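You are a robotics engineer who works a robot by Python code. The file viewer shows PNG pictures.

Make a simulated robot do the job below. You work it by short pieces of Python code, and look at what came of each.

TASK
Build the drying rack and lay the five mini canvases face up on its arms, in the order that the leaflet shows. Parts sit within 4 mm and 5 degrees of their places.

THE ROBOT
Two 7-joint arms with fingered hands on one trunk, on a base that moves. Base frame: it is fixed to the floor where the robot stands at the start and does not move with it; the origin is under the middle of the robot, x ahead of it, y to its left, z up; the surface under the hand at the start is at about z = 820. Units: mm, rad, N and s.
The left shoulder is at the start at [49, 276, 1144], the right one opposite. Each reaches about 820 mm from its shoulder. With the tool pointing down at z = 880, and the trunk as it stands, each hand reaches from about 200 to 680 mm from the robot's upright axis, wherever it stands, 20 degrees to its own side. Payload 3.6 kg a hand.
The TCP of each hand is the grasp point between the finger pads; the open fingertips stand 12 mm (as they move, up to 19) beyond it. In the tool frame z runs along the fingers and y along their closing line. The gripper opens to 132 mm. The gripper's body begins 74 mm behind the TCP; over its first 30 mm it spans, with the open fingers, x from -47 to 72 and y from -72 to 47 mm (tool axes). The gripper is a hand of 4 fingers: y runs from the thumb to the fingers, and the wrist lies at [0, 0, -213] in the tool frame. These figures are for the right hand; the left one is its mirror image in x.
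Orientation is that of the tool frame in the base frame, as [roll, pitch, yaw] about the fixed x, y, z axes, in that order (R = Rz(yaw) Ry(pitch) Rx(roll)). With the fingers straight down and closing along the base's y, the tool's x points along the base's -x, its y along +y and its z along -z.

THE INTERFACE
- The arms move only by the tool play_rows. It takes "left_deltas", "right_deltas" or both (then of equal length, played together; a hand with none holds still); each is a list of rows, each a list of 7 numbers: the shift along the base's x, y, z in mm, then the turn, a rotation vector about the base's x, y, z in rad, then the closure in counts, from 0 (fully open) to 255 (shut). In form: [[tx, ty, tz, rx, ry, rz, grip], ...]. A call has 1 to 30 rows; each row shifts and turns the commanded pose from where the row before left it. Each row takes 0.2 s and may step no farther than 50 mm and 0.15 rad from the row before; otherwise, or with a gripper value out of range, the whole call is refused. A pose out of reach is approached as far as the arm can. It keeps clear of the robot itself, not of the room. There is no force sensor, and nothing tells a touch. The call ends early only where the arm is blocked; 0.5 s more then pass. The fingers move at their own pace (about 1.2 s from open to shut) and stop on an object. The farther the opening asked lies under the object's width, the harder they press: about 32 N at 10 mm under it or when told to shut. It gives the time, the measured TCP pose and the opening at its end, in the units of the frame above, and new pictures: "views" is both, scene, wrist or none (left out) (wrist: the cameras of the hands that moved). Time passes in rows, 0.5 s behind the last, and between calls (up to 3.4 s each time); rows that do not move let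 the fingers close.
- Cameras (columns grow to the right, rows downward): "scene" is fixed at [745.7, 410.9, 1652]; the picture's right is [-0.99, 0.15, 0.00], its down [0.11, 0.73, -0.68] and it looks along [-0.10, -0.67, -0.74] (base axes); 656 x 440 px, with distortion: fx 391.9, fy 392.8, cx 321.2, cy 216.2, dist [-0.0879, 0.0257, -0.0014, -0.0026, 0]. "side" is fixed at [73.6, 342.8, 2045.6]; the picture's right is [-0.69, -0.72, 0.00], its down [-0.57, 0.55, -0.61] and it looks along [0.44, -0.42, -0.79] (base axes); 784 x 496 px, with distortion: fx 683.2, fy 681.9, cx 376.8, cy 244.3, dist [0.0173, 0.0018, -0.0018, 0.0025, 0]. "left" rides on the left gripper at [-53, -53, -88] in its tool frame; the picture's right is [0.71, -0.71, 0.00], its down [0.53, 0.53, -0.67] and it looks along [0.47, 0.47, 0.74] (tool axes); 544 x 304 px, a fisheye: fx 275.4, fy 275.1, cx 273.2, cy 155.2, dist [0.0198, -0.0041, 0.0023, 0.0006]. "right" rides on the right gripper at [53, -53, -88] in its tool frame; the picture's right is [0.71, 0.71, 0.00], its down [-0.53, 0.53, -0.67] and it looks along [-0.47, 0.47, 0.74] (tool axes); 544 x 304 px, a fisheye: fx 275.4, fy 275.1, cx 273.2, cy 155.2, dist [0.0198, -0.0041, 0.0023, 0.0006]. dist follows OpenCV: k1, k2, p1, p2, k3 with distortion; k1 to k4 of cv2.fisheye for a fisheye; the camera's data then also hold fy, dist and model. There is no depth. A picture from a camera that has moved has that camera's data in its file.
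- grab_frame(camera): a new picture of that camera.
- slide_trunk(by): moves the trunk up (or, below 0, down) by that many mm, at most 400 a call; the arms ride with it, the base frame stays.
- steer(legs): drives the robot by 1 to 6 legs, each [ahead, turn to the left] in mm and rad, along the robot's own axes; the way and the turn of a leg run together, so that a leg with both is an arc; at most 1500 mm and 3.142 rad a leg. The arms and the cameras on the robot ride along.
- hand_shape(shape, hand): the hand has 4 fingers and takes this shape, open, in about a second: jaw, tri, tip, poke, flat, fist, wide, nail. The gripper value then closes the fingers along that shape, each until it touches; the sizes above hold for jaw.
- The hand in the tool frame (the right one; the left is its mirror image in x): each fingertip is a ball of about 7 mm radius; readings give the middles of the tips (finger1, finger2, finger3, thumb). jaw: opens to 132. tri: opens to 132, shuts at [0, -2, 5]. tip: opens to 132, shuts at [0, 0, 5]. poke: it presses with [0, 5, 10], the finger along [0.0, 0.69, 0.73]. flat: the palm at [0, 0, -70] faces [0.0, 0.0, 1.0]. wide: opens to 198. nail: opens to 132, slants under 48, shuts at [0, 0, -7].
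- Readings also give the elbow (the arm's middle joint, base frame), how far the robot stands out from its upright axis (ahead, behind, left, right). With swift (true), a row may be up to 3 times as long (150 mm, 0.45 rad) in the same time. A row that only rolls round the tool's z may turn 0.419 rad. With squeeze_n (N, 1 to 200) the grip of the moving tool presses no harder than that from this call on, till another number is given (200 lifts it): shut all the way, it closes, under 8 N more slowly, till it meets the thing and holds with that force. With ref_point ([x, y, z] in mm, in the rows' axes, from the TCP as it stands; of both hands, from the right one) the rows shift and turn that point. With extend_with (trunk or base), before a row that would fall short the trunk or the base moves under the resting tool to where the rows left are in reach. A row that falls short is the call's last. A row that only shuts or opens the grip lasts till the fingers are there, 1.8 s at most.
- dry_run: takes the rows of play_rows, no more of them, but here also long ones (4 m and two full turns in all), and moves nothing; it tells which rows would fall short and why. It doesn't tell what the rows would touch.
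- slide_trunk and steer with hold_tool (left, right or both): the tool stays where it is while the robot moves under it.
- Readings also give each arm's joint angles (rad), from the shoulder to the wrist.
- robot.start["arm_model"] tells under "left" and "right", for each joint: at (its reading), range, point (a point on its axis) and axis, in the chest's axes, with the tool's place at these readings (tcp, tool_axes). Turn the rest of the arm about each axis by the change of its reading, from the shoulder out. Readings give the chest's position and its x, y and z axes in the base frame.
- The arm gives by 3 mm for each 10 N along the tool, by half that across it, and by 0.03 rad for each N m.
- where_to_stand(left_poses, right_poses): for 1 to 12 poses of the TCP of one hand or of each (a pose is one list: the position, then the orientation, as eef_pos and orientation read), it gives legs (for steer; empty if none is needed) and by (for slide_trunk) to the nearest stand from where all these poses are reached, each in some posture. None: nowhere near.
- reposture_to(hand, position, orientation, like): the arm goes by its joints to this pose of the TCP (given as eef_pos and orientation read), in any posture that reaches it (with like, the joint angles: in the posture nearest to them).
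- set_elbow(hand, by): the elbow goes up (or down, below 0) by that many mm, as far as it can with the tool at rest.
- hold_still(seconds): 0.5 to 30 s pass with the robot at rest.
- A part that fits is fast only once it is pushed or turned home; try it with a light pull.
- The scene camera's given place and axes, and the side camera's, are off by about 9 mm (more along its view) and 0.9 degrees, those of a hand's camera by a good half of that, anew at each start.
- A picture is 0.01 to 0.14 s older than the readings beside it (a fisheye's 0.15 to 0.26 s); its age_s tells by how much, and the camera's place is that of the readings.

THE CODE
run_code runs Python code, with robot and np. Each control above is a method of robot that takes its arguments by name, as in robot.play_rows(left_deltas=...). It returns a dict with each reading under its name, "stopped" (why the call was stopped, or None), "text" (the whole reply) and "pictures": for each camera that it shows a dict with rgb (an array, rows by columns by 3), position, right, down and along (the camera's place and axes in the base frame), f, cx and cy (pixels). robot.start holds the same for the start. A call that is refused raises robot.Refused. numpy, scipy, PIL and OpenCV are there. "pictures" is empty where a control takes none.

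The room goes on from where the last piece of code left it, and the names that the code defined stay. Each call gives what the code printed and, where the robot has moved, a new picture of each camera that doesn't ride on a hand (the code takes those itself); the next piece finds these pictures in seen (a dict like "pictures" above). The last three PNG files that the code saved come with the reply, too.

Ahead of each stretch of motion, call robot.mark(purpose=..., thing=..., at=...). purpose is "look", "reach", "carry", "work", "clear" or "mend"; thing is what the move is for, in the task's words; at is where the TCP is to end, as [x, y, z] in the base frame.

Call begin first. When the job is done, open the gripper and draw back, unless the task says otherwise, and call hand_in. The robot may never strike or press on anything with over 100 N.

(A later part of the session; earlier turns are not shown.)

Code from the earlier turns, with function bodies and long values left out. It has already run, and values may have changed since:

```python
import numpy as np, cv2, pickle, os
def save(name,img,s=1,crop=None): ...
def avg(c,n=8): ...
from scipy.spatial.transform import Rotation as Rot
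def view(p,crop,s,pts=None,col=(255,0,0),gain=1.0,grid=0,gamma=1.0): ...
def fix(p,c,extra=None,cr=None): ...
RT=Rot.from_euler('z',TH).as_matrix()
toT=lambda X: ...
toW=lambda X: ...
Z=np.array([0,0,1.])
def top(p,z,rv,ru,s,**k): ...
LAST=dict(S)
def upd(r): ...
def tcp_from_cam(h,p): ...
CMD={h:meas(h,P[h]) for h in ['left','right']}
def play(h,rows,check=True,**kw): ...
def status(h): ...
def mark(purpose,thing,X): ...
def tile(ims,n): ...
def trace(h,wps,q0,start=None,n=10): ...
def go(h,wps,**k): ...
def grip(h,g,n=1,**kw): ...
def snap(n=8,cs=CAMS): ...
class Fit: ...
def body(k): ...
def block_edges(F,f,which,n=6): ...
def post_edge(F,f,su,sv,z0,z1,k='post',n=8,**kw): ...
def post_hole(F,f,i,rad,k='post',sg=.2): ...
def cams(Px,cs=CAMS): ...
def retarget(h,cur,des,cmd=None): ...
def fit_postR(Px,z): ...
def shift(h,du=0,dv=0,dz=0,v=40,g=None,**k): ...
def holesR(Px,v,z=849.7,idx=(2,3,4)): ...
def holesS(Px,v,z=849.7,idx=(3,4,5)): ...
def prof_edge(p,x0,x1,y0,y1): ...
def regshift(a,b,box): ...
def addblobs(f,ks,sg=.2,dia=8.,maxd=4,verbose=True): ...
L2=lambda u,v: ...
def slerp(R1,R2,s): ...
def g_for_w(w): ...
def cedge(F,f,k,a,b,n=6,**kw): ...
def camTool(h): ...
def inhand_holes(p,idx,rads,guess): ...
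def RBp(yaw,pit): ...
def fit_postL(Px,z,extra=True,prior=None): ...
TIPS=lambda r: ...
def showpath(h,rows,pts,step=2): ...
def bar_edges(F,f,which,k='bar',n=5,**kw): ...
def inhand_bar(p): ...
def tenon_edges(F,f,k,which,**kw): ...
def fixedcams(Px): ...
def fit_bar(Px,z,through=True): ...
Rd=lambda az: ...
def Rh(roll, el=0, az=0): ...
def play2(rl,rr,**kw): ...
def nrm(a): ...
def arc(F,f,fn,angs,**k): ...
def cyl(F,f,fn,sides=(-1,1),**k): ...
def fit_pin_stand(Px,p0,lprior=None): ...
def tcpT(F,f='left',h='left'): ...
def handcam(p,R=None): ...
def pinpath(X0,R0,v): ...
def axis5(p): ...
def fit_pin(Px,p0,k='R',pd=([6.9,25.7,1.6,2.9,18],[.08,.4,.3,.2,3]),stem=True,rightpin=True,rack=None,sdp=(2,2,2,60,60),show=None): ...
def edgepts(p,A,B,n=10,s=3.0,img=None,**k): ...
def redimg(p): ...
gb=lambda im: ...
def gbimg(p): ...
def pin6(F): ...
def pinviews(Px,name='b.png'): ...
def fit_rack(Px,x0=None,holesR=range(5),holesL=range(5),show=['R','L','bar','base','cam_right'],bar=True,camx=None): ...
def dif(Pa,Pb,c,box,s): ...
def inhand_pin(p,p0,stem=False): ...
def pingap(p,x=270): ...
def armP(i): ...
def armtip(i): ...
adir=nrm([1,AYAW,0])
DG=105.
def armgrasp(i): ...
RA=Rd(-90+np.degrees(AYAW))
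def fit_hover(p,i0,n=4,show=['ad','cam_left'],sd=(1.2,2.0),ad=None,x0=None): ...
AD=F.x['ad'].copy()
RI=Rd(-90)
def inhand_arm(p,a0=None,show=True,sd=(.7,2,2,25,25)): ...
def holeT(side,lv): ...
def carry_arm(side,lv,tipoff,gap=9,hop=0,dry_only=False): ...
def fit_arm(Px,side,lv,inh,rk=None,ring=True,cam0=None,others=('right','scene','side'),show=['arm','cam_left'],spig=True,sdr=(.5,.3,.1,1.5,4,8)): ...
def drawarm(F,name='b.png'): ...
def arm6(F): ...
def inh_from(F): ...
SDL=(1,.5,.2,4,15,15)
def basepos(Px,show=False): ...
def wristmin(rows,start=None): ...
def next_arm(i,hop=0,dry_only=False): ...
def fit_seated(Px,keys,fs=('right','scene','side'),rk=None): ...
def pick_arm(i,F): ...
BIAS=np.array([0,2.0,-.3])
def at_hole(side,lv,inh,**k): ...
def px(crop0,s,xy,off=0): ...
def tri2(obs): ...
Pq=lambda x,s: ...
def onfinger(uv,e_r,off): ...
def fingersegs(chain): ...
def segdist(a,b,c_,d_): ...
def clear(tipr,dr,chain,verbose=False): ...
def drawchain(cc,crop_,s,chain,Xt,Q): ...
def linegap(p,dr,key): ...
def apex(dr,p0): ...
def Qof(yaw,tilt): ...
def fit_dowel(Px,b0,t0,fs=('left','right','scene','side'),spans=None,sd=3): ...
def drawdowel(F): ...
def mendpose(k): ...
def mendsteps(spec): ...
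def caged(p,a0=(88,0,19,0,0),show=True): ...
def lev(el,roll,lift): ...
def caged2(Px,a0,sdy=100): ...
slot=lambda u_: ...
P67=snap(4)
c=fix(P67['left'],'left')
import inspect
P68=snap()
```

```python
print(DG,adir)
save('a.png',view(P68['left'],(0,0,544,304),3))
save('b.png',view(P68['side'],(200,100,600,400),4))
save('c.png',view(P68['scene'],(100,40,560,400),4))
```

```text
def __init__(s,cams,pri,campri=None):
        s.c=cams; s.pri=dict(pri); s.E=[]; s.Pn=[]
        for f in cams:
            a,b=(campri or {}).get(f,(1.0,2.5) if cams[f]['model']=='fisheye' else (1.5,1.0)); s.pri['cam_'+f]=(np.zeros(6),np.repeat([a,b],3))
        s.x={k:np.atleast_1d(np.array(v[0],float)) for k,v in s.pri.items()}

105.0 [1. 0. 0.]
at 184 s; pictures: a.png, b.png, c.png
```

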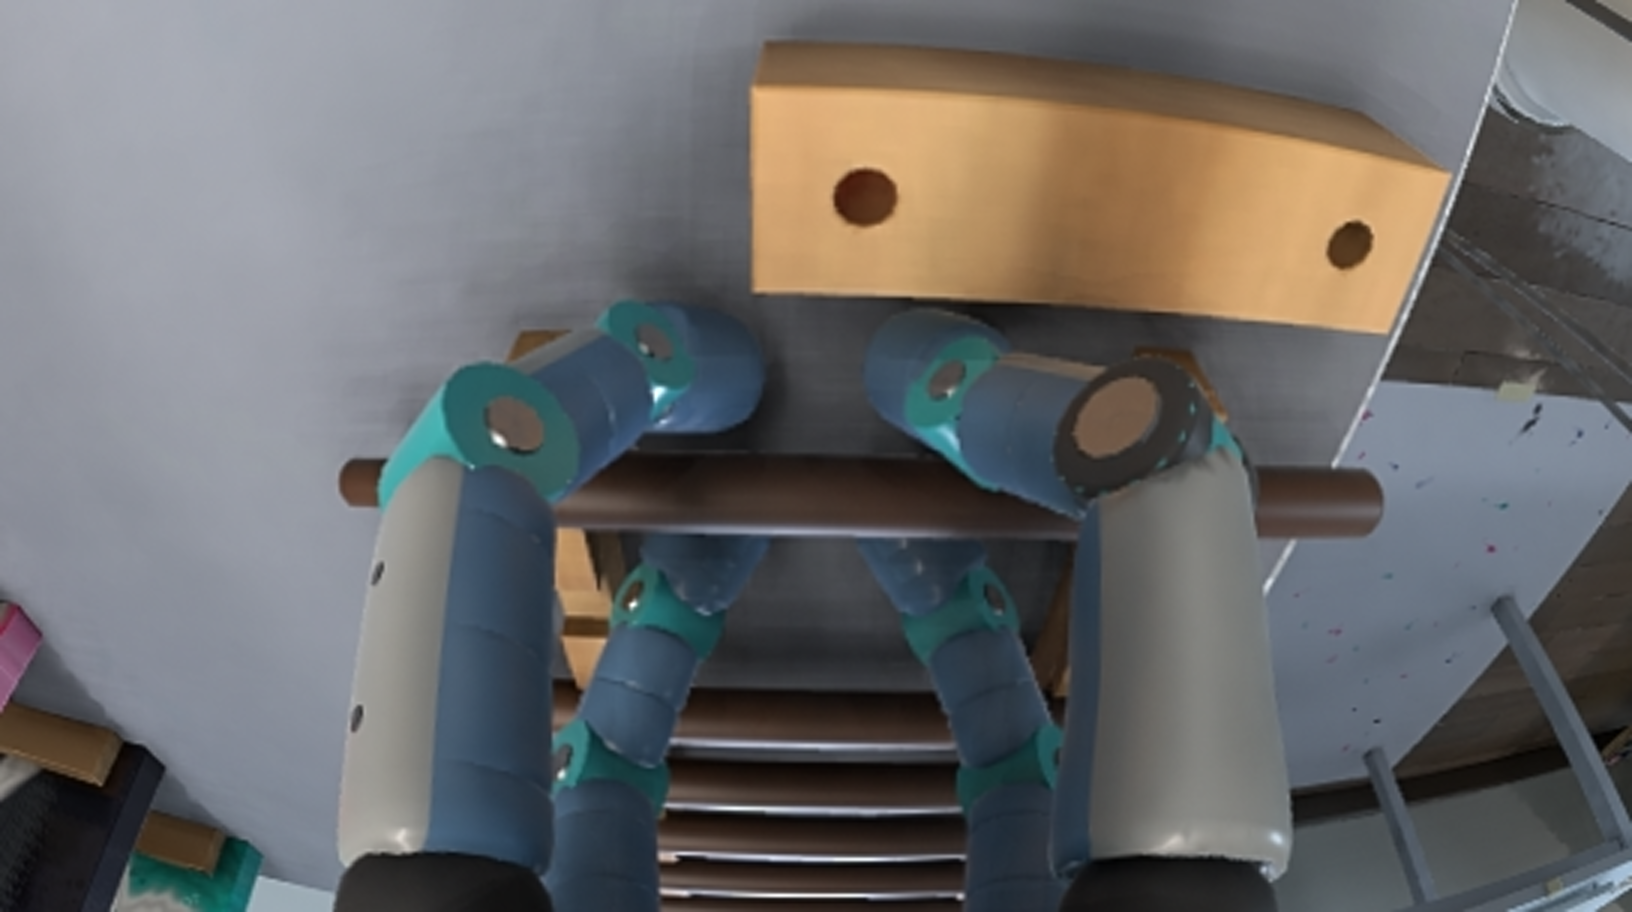

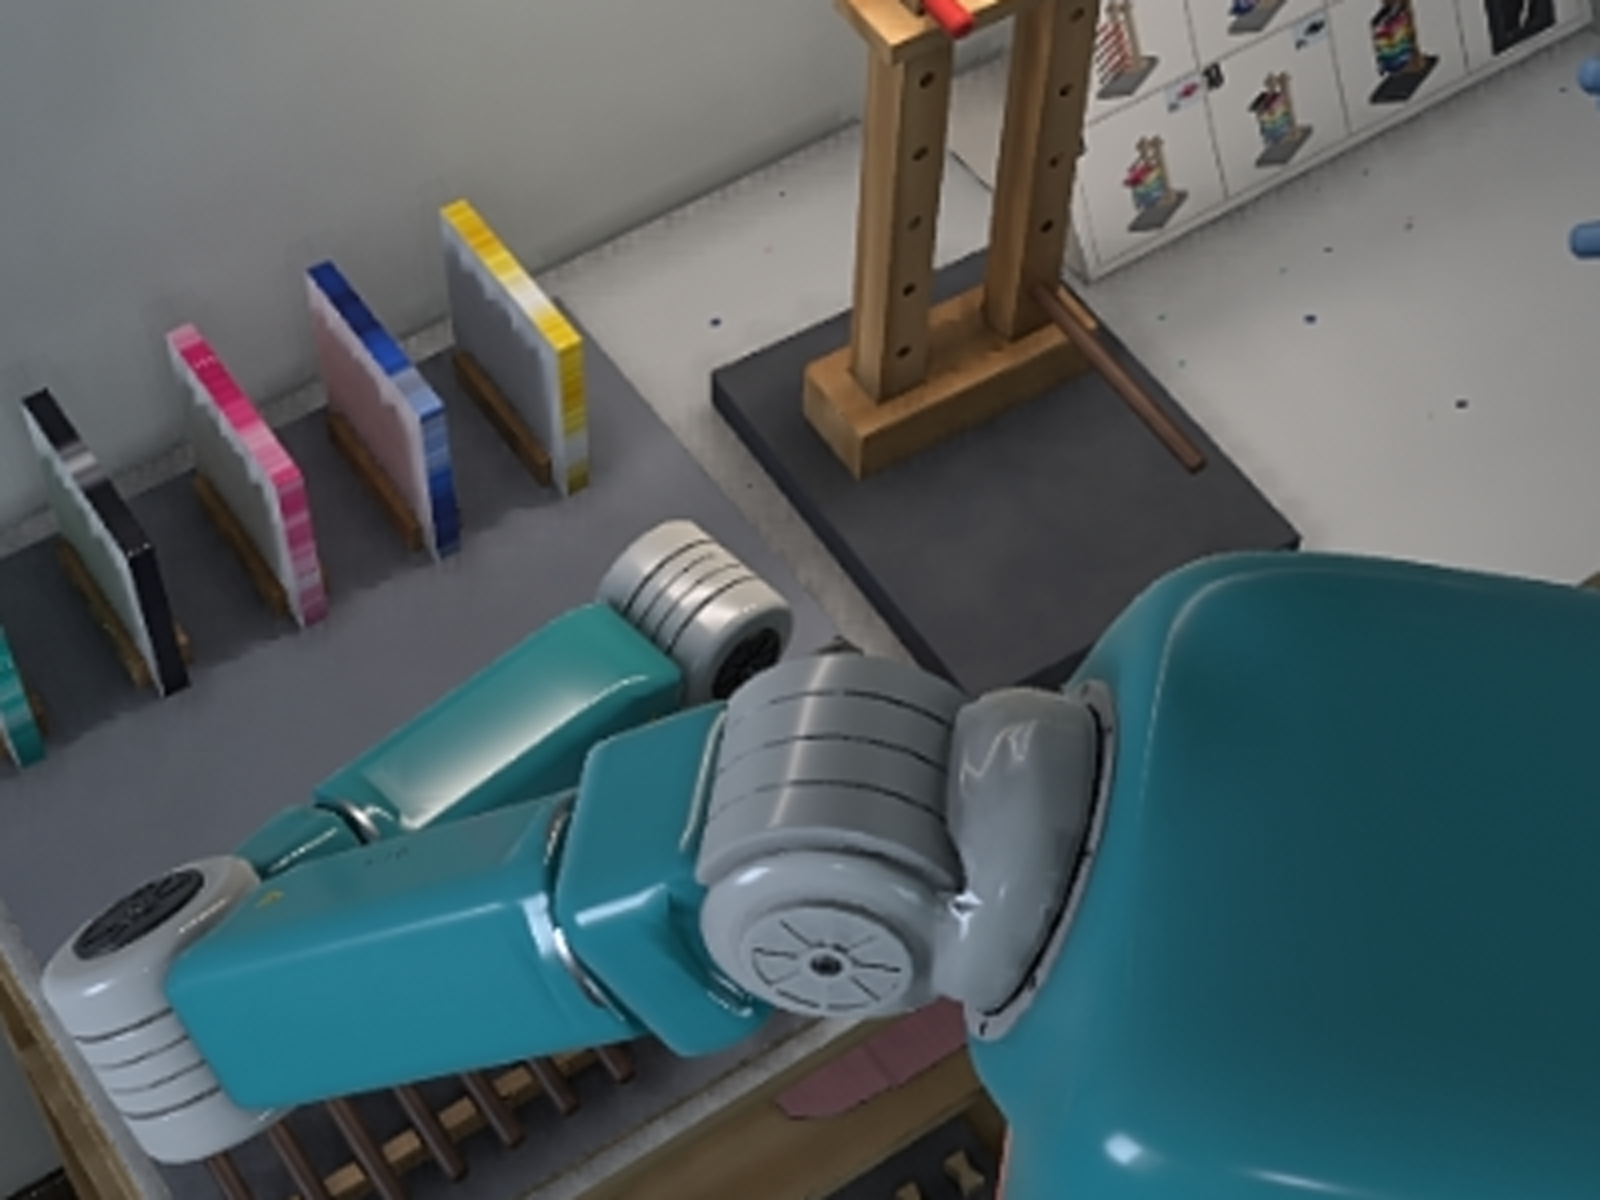

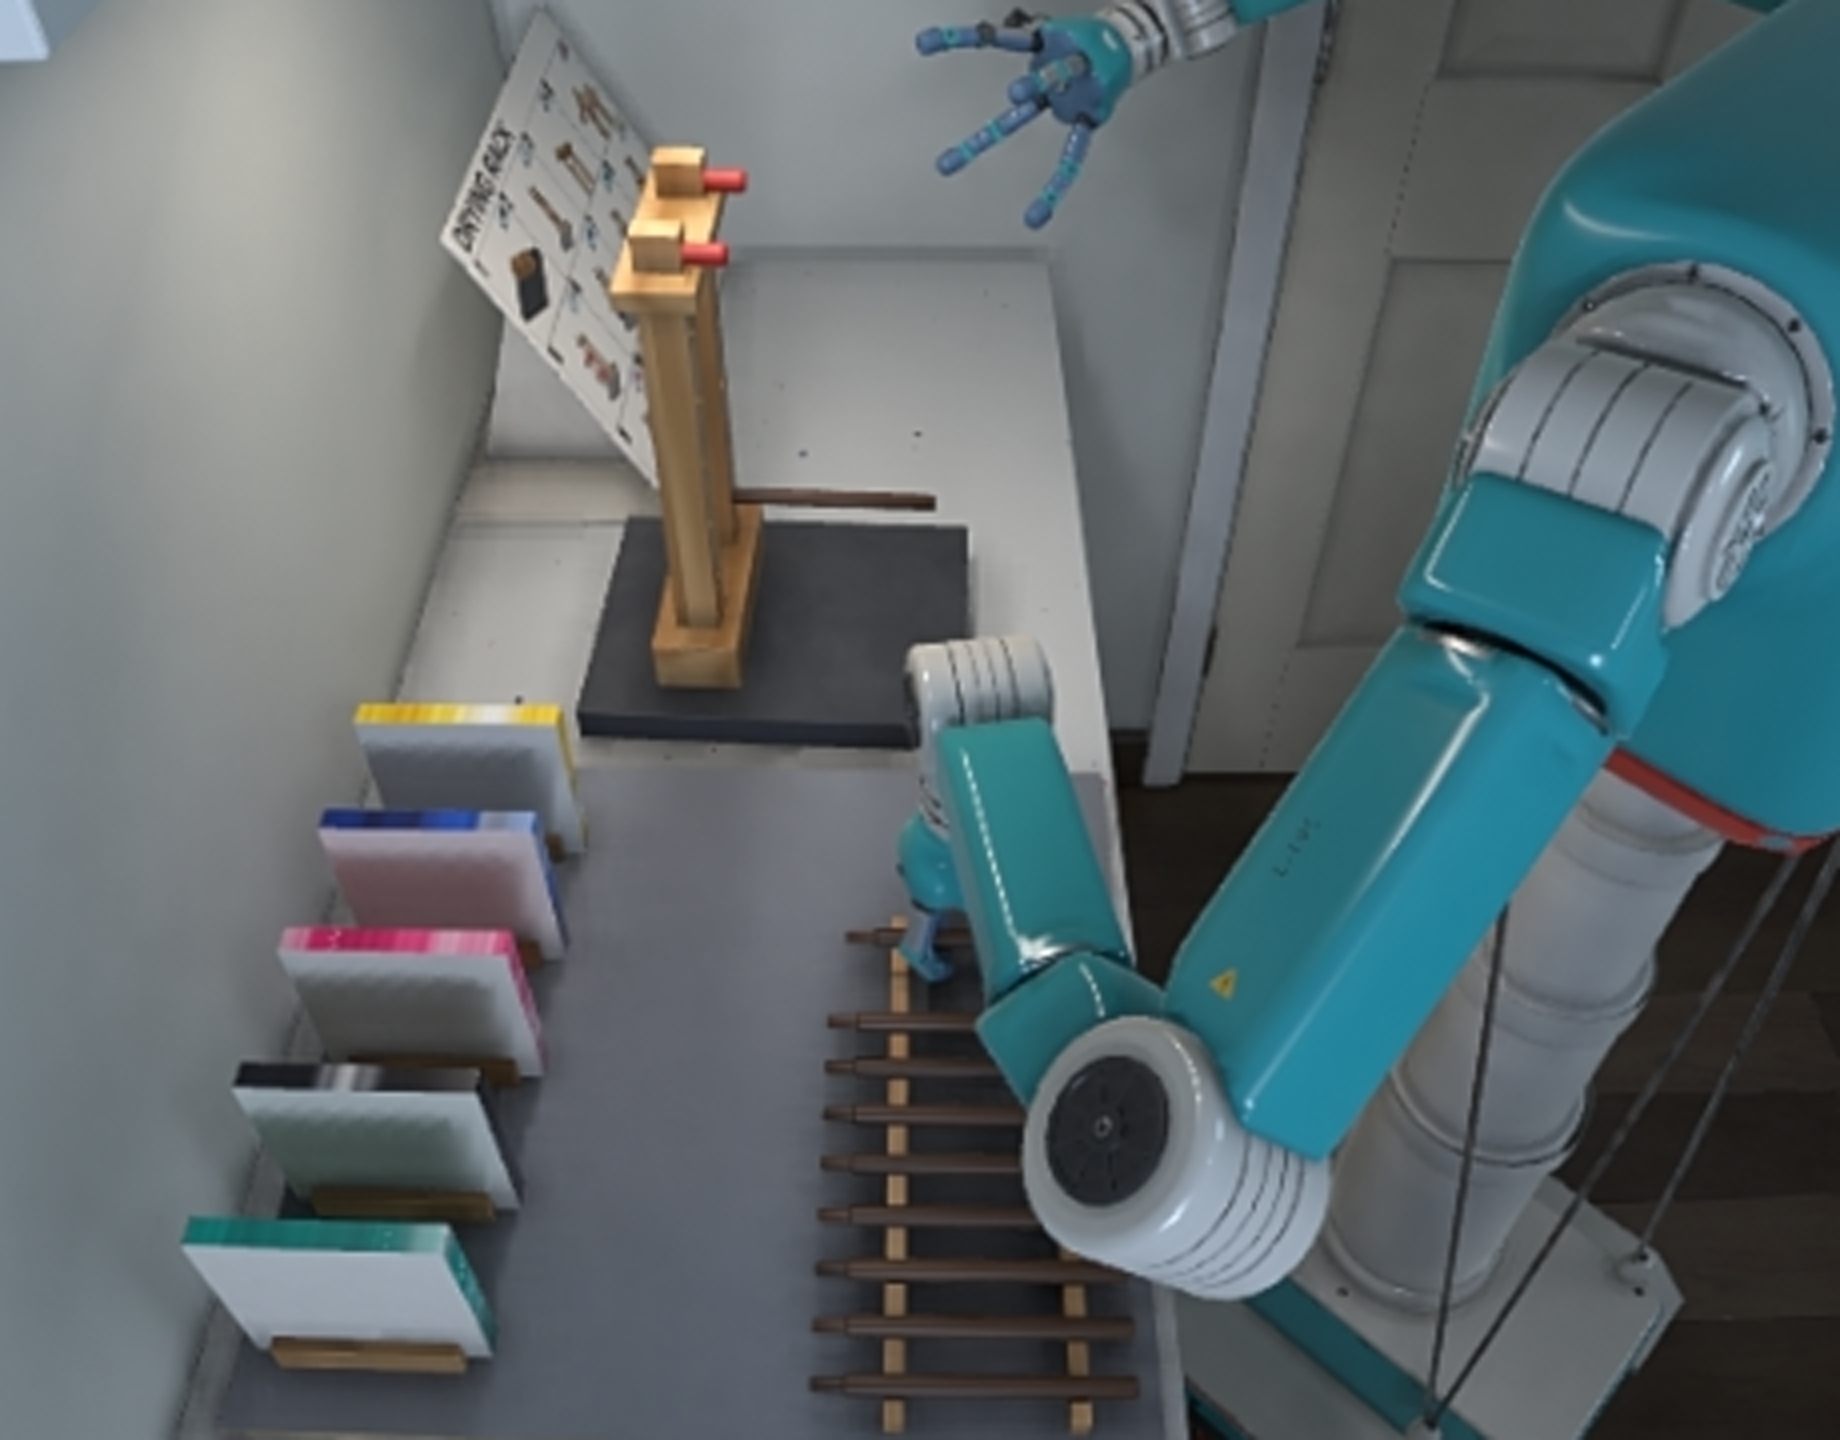

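```python
def fit_slot0(P,a0=None,show=['a','cam_left']):
    cs=cams(P,['left']); cs.update(fixedcams(P))
    t0=armtip(0)-8*adir
    F=Fit(cs,{'a':(np.r_[t0,41.5,0] if a0 is None else a0,[4,1.5,.5,15,5]),'ad':(AD,[.03,.03,.3,.15])},campri={'left':(1.2,2),'scene':(.25,.25),'side':(.25,.25)})
    D=lambda x:x['ad']; Pq=lambda x,s:x['a'][:3]-axis5(x['a'])*s; ax=lambda x:axis5(x['a'])
    tc=toT(tcp_from_cam('left',P['left'])[0]); s0=(t0-tc)@adir
    cyl(F,'left',lambda x:(Pq(x,s0-8),Pq(x,s0+8),D(x)[0]),n=6,minstr=2)
    cyl(F,'left',lambda x:(Pq(x,2),Pq(x,7),D(x)[1]),n=3,minstr=2); arc(F,'left',lambda x:(Pq(x,.4),ax(x),D(x)[1]-.2),[-30,0,30],sg=.5)
    cyl(F,'left',lambda x:(Pq(x,140),Pq(x,160),D(x)[0]),n=4,minstr=2); arc(F,'left',lambda x:(Pq(x,166.4),ax(x),D(x)[0]-.3),[-30,0,30],sg=.5)
    for i in (2,3,4):
        Pn=lambda s,i=i:armtip(i)-s*adir; s1=(armtip(i)-tc)@adir
        cyl(F,'left',lambda x,Pn=Pn,s1=s1:(Pn(s1-6),Pn(s1+6),D(x)[0]),n=5,minstr=2,smax=2.5)
    cyl(F,'scene',lambda x:(Pq(x,3),Pq(x,14),D(x)[1]),n=3,minstr=2,sg=.6)
    F.solve(searches=(5,2.5,1.5),show=show); X,R=tcpT(F); print('tcp',X.round(2).tolist(),'rel tip along/side/z',np.round([(F.x['a'][:3]-X)@axis5(F.x['a']),(X-F.x['a'][:3])@np.cross([0,0,1],axis5(F.x['a'])),X[2]-F.x['a'][2]],2).tolist(),'rot',(Rot.from_matrix(R@RA.T).as_rotvec()@RT*1e3).round(1).tolist()); return F
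F0=fit_slot0(P68); save('a.png',F0.draw('left',(0,40,544,304),3)); status('left')
```

```text
a [-122.6, 289.48, 846.43, 41.6, -2.43] sd [1.22, 0.43, 0.31, 4.34, 3.84]
  cam_left [-0.29, -0.85, 0.1, 0.14, -0.33, -0.18] sd [1.15, 0.32, 0.58, 1.64, 1.98, 1.93]
tcp [-196.03, 285.3, 843.47] rel tip along/side/z [73.54, -1.13, -2.96] rot [1.5, 0.0, 23.7]
t=184.1 left cmd [-193.2  284.   844.3] meas-cmd [-2.1  1.4  0. ] mrad [ 1.8 -0.7 -4.7] w 27.4 q [-0.15, 0.96, -0.36, 2.15, -2.35, 1.54, -0.94] elbow [-276.8  561.8 1088.9]
at 184 s; pictures: a.png
```

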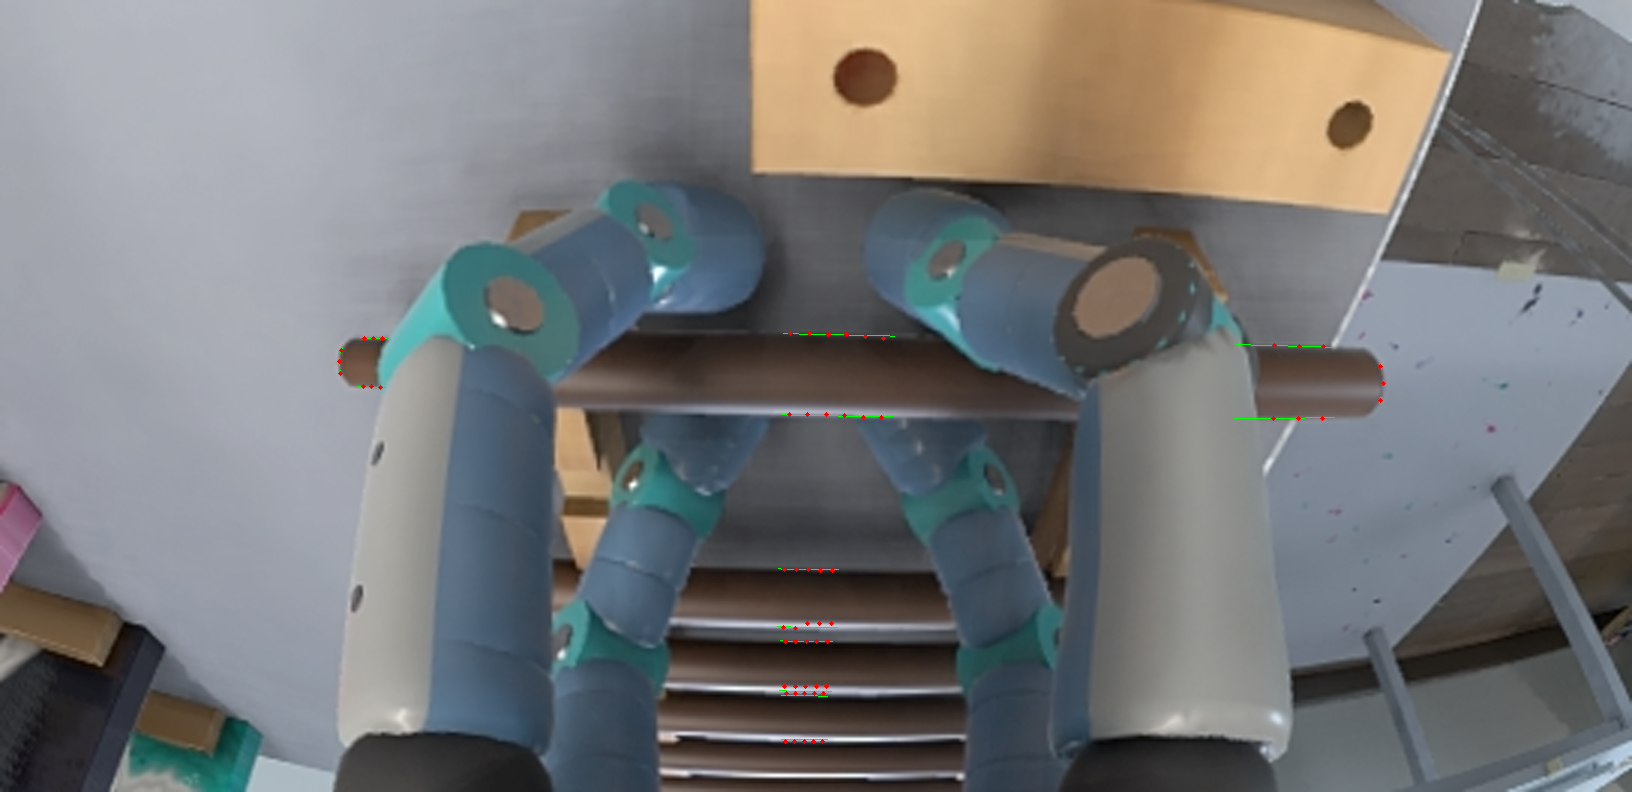

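```python
a=F0.x['a']; d_=axis5(a); tgt=a[:3]-95.5*d_+[0,0,4.6]
Xc,_=tcpT(F0); X0,R0=CMD['left']; dlt=tgt-Xc; print(tgt,dlt)
end=toT(X0)+dlt+[-1.2,0,0]
mark('mend','the second arm',toW(end))
go('left',[(toW(toT(X0)+[-3,.9,3.5]),slerp(R0,RA,.6),201),(toW(end),RA,201)],v=45); status('left')
P69=snap(6); F0=fit_slot0(P69,a0=a); save('a.png',F0.draw('left',(0,40,544,304),3))
```

```text
[-218.   285.5  851.3] [-22.    0.2   7.8]
t=185.3 left cmd [-216.4  284.2  852.1] meas-cmd [-1.5  1.5 -0.3] mrad [2.1 1.  2.4] w 28.0 q [-0.18, 0.95, -0.36, 2.23, -2.38, 1.57, -0.91] elbow [-283.4  570.7 1089.5]
  a [-124.22, 289.4, 846.1, 36.56, 1.77] sd [1.23, 0.42, 0.31, 4.42, 4.16]
  cam_left [-0.15, -0.48, 1.38, 1.32, 0.05, 0.07] sd [1.15, 0.27, 0.52, 1.5, 1.98, 1.91]
tcp [-218.09, 286.13, 850.29] rel tip along/side/z [93.92, 0.17, 4.2] rot [2.0, 0.1, 2.0]
at 185 s; pictures: scene, side, a.png
```

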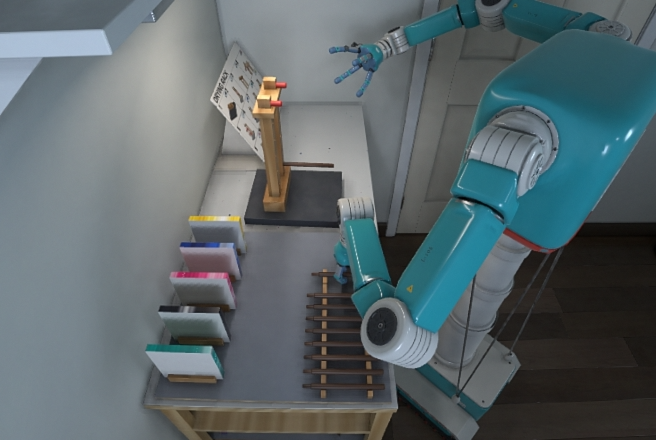

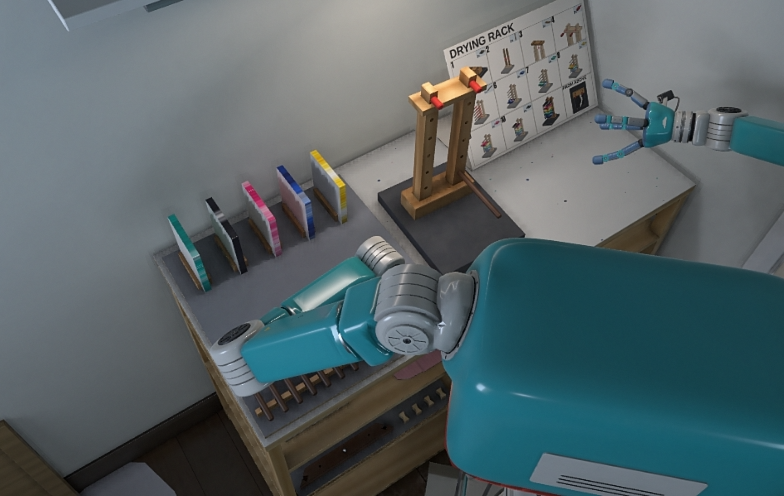

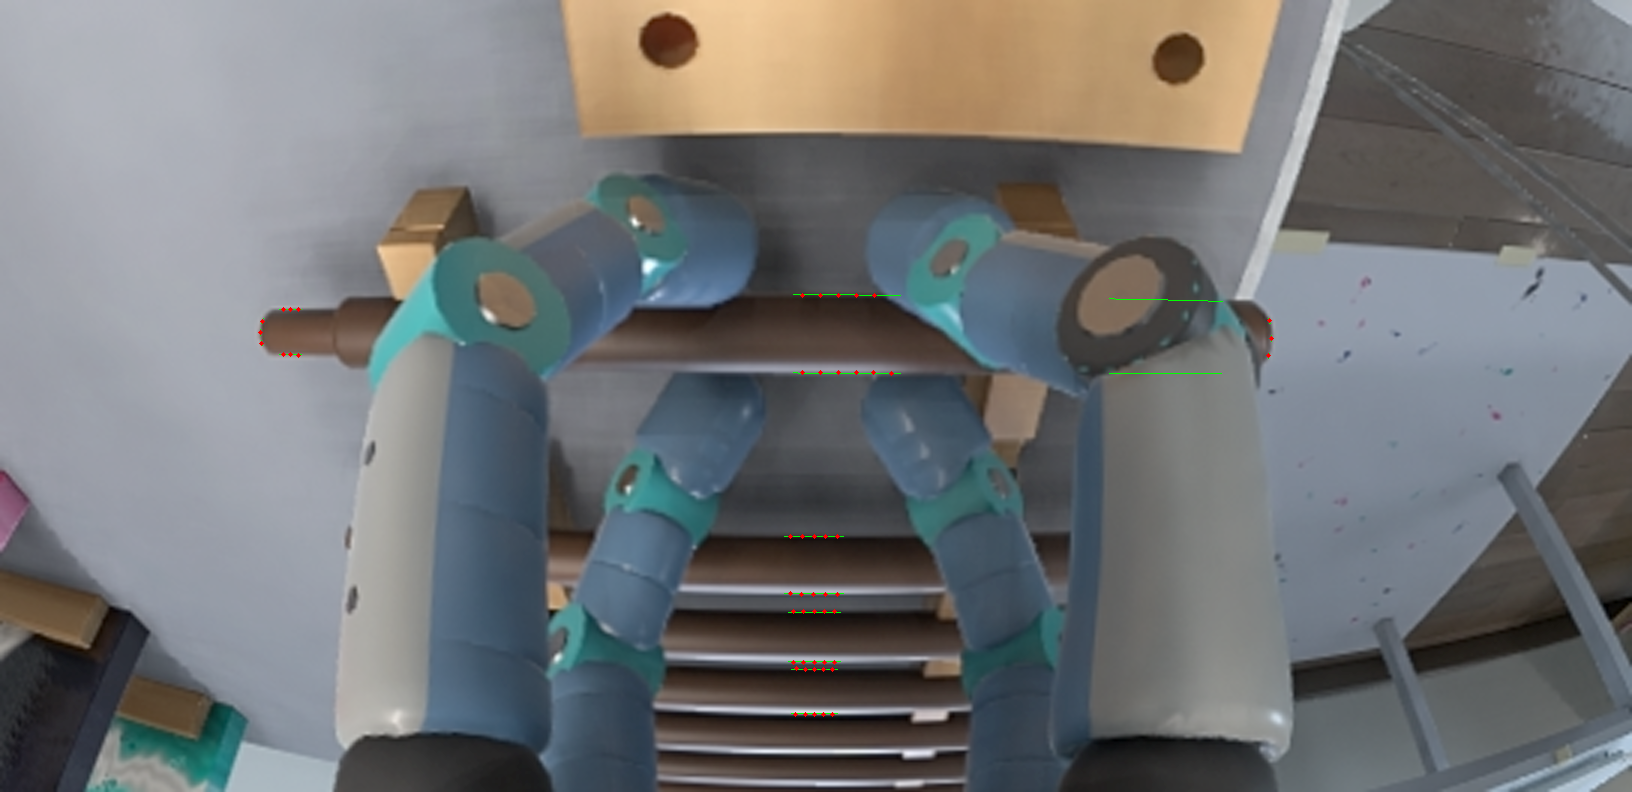

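```python
G0=inhand_arm(P69['left'],a0=[94,0,-4,0,0])
mark('reach','the second arm',CMD['left'][0])
r=grip('left',255,squeeze_n=8); status('left'); print(r['text'][:900])
p=avg('left',4); G=inhand_arm(p,a0=[94,0,-4,0,0]); save('a.png',G.draw('left',(0,40,544,304),3))
```

```text
arm [94.57, -0.36, -4.7, -2.43, -3.13] sd [0.53, 0.47, 0.56, 9.19, 10.26]
t=186.5 left cmd [-216.4  284.2  852.1] meas-cmd [-1.7  2.1 -0.5] mrad [2.1 0.9 1.9] w 17.8 q [-0.18, 0.95, -0.36, 2.24, -2.38, 1.57, -0.91] elbow [-283.4  570.7 1089.5]
clock: 186.5
left_eef_pos: [587.7, -141.4, 851.5]
left_orientation: [3.141, -0.002, 2.18]
left_gripper_width: 17.8
left_shape: jaw
left_fingertips: [[-14.1, 0.2, 3.9], [-0.4, 15.0, 5.5], [14.6, 0.5, 3.3], [1.3, -13.1, 5.8]]
left_joint angles: [-0.182, 0.948, -0.363, 2.236, -2.384, 1.571, -0.906]
left_elbow: [585.8, 150.8, 1089.5]
right_eef_pos: [499.9, -661.9, 1122.5]
right_orientation: [-1.86, 0.768, -1.29]
right_gripper_width: 131.8
right_shape: jaw
right_fingertips: [[72.4, -0.1, 5.0], [0.1, 72.1, 4.6], [-72.0, 0.1, 5.3], [0.9, -73.2, 5.5]]
right_joint angles: [1.548, 0.555, -1.944, 0.967, -2.506, -0.852, 1.868]
right_elbow: [83.3, -637.3, 1294.2]
left joints allow a turn about the tool's z of: [2.443, -4.538]
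trunk travel left (down, up): [-555.0, 121.0]
robot x, y, heading: [152.8, -167.1, -0.951]
stands out: [700.0, 259.0, 609.0, 410.0]
chest position: [152.7, -164.2, 1277.3]
chest
  arm [95.43, -1.46, -2.3, -11.75, -2.75] sd [0.52, 0.45, 0.52, 10.2, 10.92]
at 187 s; pictures: scene, side, a.png
```

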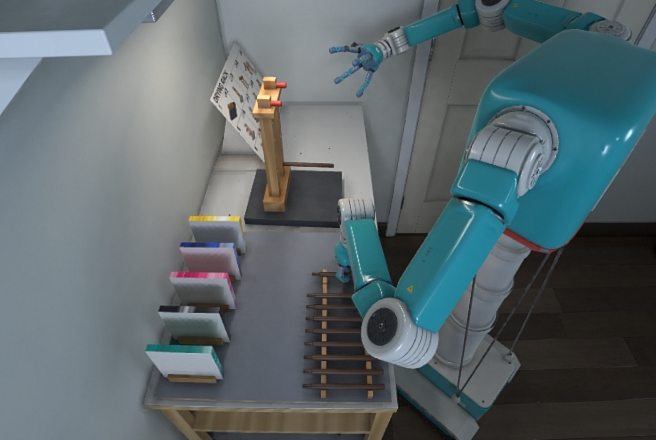

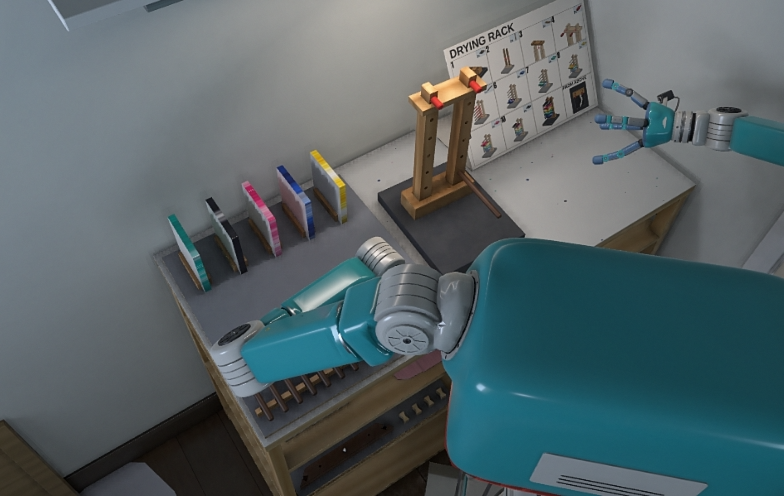

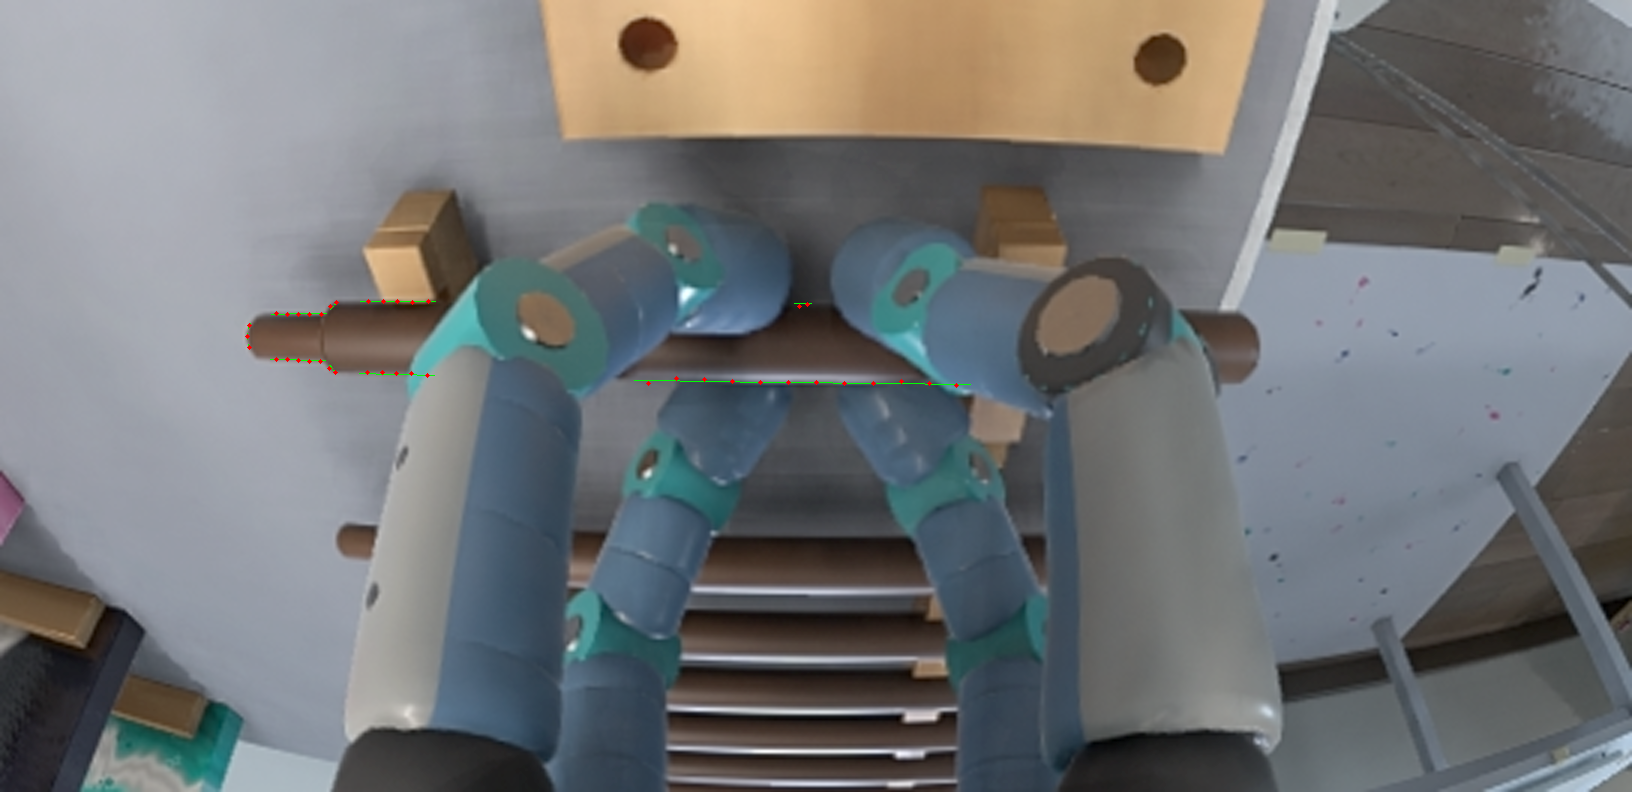

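```python
upd(robot.hold_still(seconds=2)); status('left'); print(LAST['left_fingertips'])
p2=avg('left',6); G2=inhand_arm(p2,a0=[94,0,-4,0,0])
save('a.png',tile([view(p,(60,80,440,240),4),view(p2,(60,80,440,240),4)],1))
```

```text
t=188.5 left cmd [-216.4  284.2  852.1] meas-cmd [-1.7  2.1 -0.5] mrad [2.8 1.7 1.9] w 17.7 q [-0.18, 0.95, -0.36, 2.24, -2.38, 1.57, -0.91] elbow [-283.4  570.7 1089.5]
[[-14.1, 0.2, 3.9], [-0.4, 15.0, 5.5], [14.6, 0.5, 3.3], [1.3, -13.1, 5.8]]
  arm [94.64, -1.94, -1.49, 14.06, -25.73] sd [0.52, 0.44, 0.52, 11.81, 12.21]
at 189 s; pictures: scene, side, a.png
```

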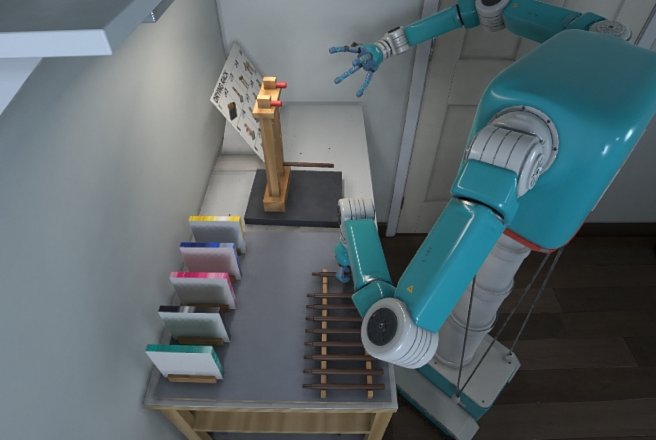

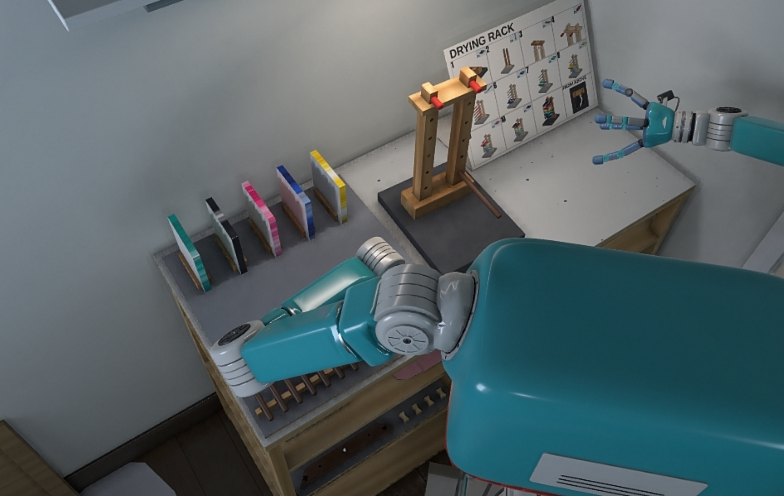

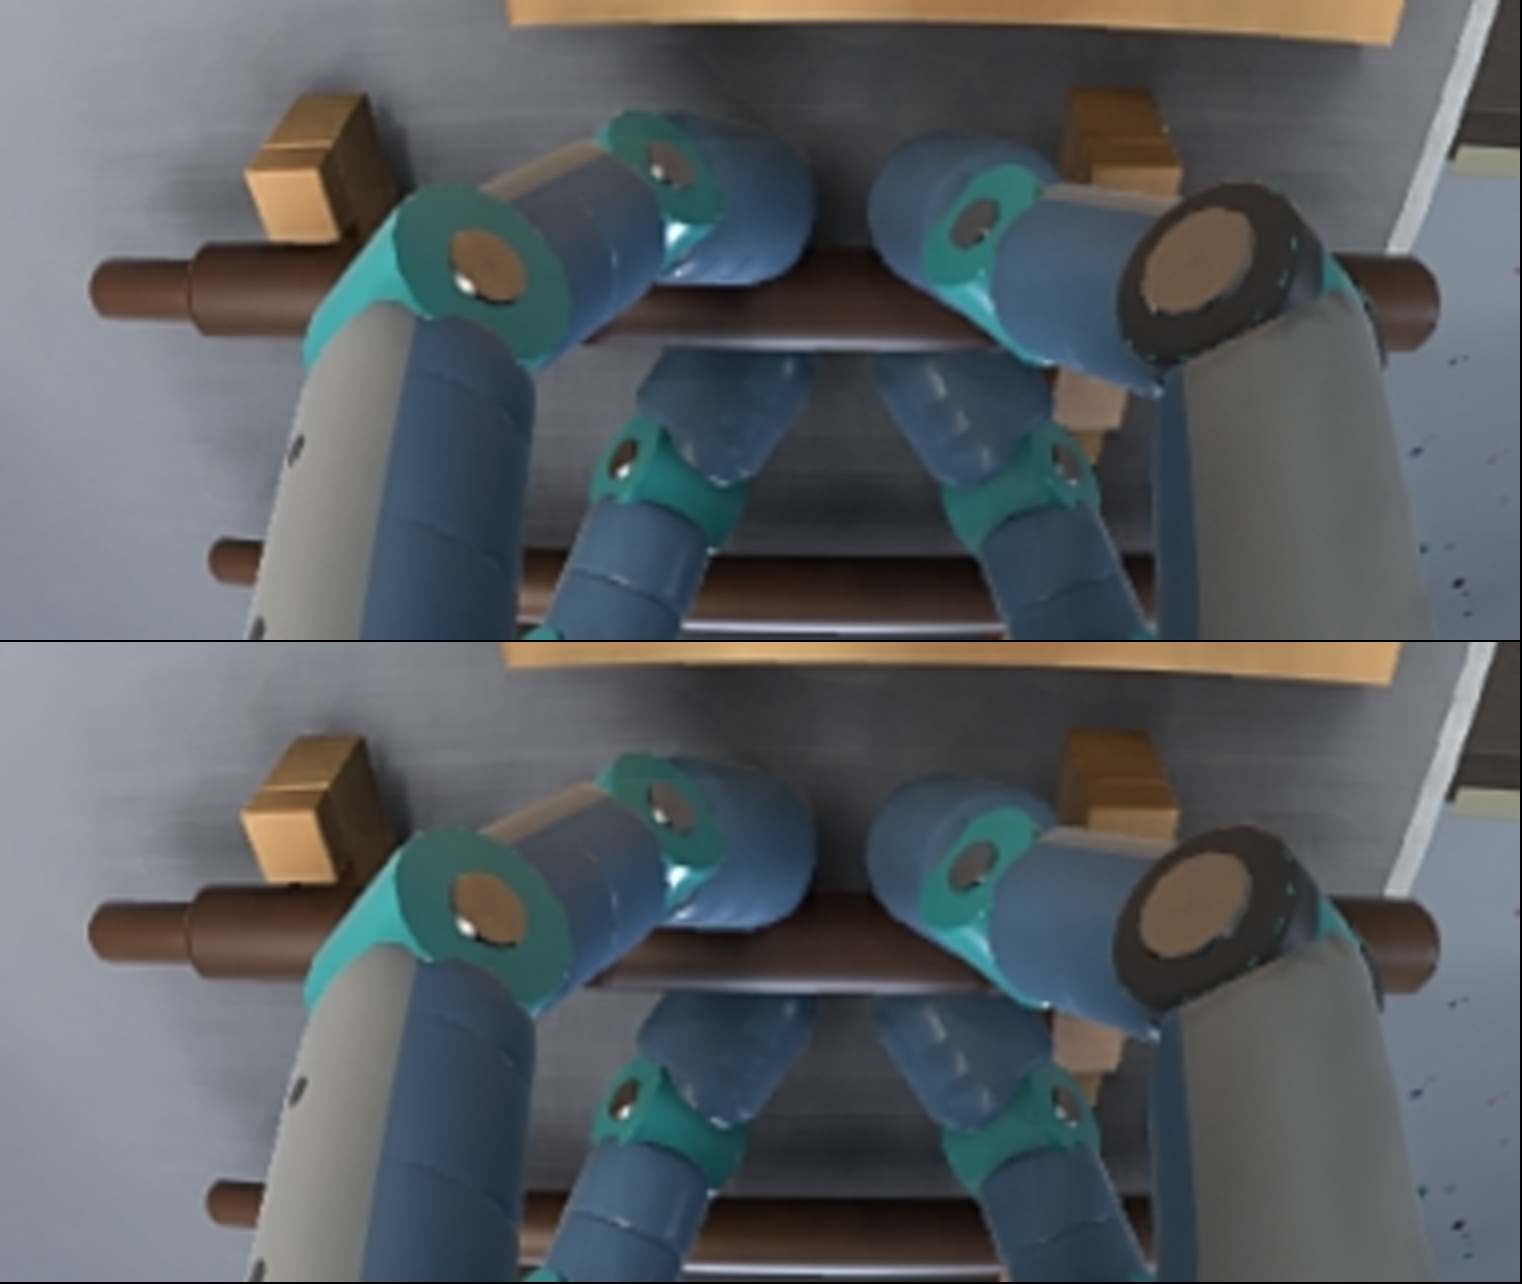

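```python
def inhand_arm(p,a0=None,show=True,sd=(1.5,2,2.5,25,25)):
    """arm pose in a frame with the TCP at the origin and the hand as RI"""
    c=handcam(p,RI); G=Fit({'left':c},{'arm':(a0 if a0 is not None else [DG,0,-4,0,0],sd),'ad':(AD,[.03,.03,.3,.15])},campri={'left':(.001,.001)})
    Pq=lambda x,s:x['arm'][:3]-axis5(x['arm'])*s; ax=lambda x:axis5(x['arm']); D=lambda x:x['ad']; s0=G.x['arm'][0]
    cyl(G,'left',lambda x:(Pq(x,3),Pq(x,15),D(x)[1]),n=5,minstr=2); cyl(G,'left',lambda x:(Pq(x,22),Pq(x,s0-64),D(x)[0]),n=5,minstr=2)
    arc(G,'left',lambda x:(Pq(x,.4),ax(x),D(x)[1]-.2),[-30,0,30],sg=.4); arc(G,'left',lambda x:(Pq(x,D(x)[3]),ax(x),D(x)[0]),[-70,-55,55,70],sg=.5,minstr=1.5,smax=2)
    cyl(G,'left',lambda x:(Pq(x,s0-1.2),Pq(x,s0+1.2),D(x)[0]),sides=(1,),n=2,minstr=2); cyl(G,'left',lambda x:(Pq(x,s0-18),Pq(x,s0+18),D(x)[0]),sides=(-1,),n=10,minstr=2,sg=.5)
    if s0<101.5: arc(G,'left',lambda x:(Pq(x,166.6),ax(x),D(x)[0]-.3),[-35,-15,0,15,35],sg=.4,minstr=2)
    if s0<98: cyl(G,'left',lambda x:(Pq(x,s0+66),Pq(x,164.5),D(x)[0]),n=3,minstr=2)
    G.solve(searches=(5,3,1.5),show=['arm'] if show else []); return G
for q in (P69['left'],p,p2): G=inhand_arm(q,a0=[95,0,-3.5,0,0])
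save('a.png',G.draw('left',(60,80,440,240),4))
inh=G.x['arm'].copy(); tipoff=inh[:3]+BIAS
carry_arm('L',0,tipoff,gap=8,dry_only=True)
end=holeT('L',0)-[8,0,0]-tipoff
trace('left',[('up',CMD['left'][0]+Z*28,RA),('mid',toW(end+[-20,70,4]),RI),('end',toW(end),RI),('home',toW(end+[33,0,0]),RI)],LAST['left_joint angles'])
```

```text
arm [95.11, 0.16, -5.27, 7.13, -12.73] sd [0.52, 0.5, 0.59, 6.73, 8.1]
  arm [96.84, -0.35, -3.58, -8.33, -4.74] sd [0.48, 0.45, 0.52, 6.15, 7.0]
  arm [96.48, -0.71, -2.93, -13.59, 2.17] sd [0.49, 0.46, 0.53, 6.24, 7.04]
11 every row is in reach
0 [[-216.0, 284.0, 852.0]]
1 [[-216.0, 284.0, 857.0]]
2 [[-214.0, 280.0, 871.0]]
3 [[-203.0, 255.0, 888.0]]
4 [[-184.0, 214.0, 901.0]]
5 [[-165.0, 171.0, 915.0]]
6 [[-147.0, 129.0, 926.0]]
7 [[-136.0, 94.0, 930.0]]
8 [[-131.0, 66.0, 930.0]]
9 [[-125.0, 49.0, 929.0]]
10 [[-120.0, 45.0, 928.0]]
11 [[-119.0, 44.0, 928.0]]
up       [-0.17, 0.98, -0.31, 2.29, -2.32, 1.63, -0.88] err 0.0 0.0 minmargin 0.22 elbow [-277.3  567.2 1096.6]
mid      [0.47, 0.72, -0.48, 1.87, -2.25, 1.87, -0.89] err 0.0 0.0 minmargin 0.14 elbow [-190.9  390.6 1078. ]
end      [0.66, 0.58, -0.55, 1.6, -2.29, 1.82, -0.94] err 0.0 0.0 minmargin 0.14 elbow [-183.3  320.9 1087.6]
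home     [0.7, 0.6, -0.54, 1.48, -2.28, 1.78, -1.02] err 0.0 0.0 minmargin 0.19 elbow [-175.3  315.9 1099. ]
at 189 s; pictures: scene, side, a.png
```

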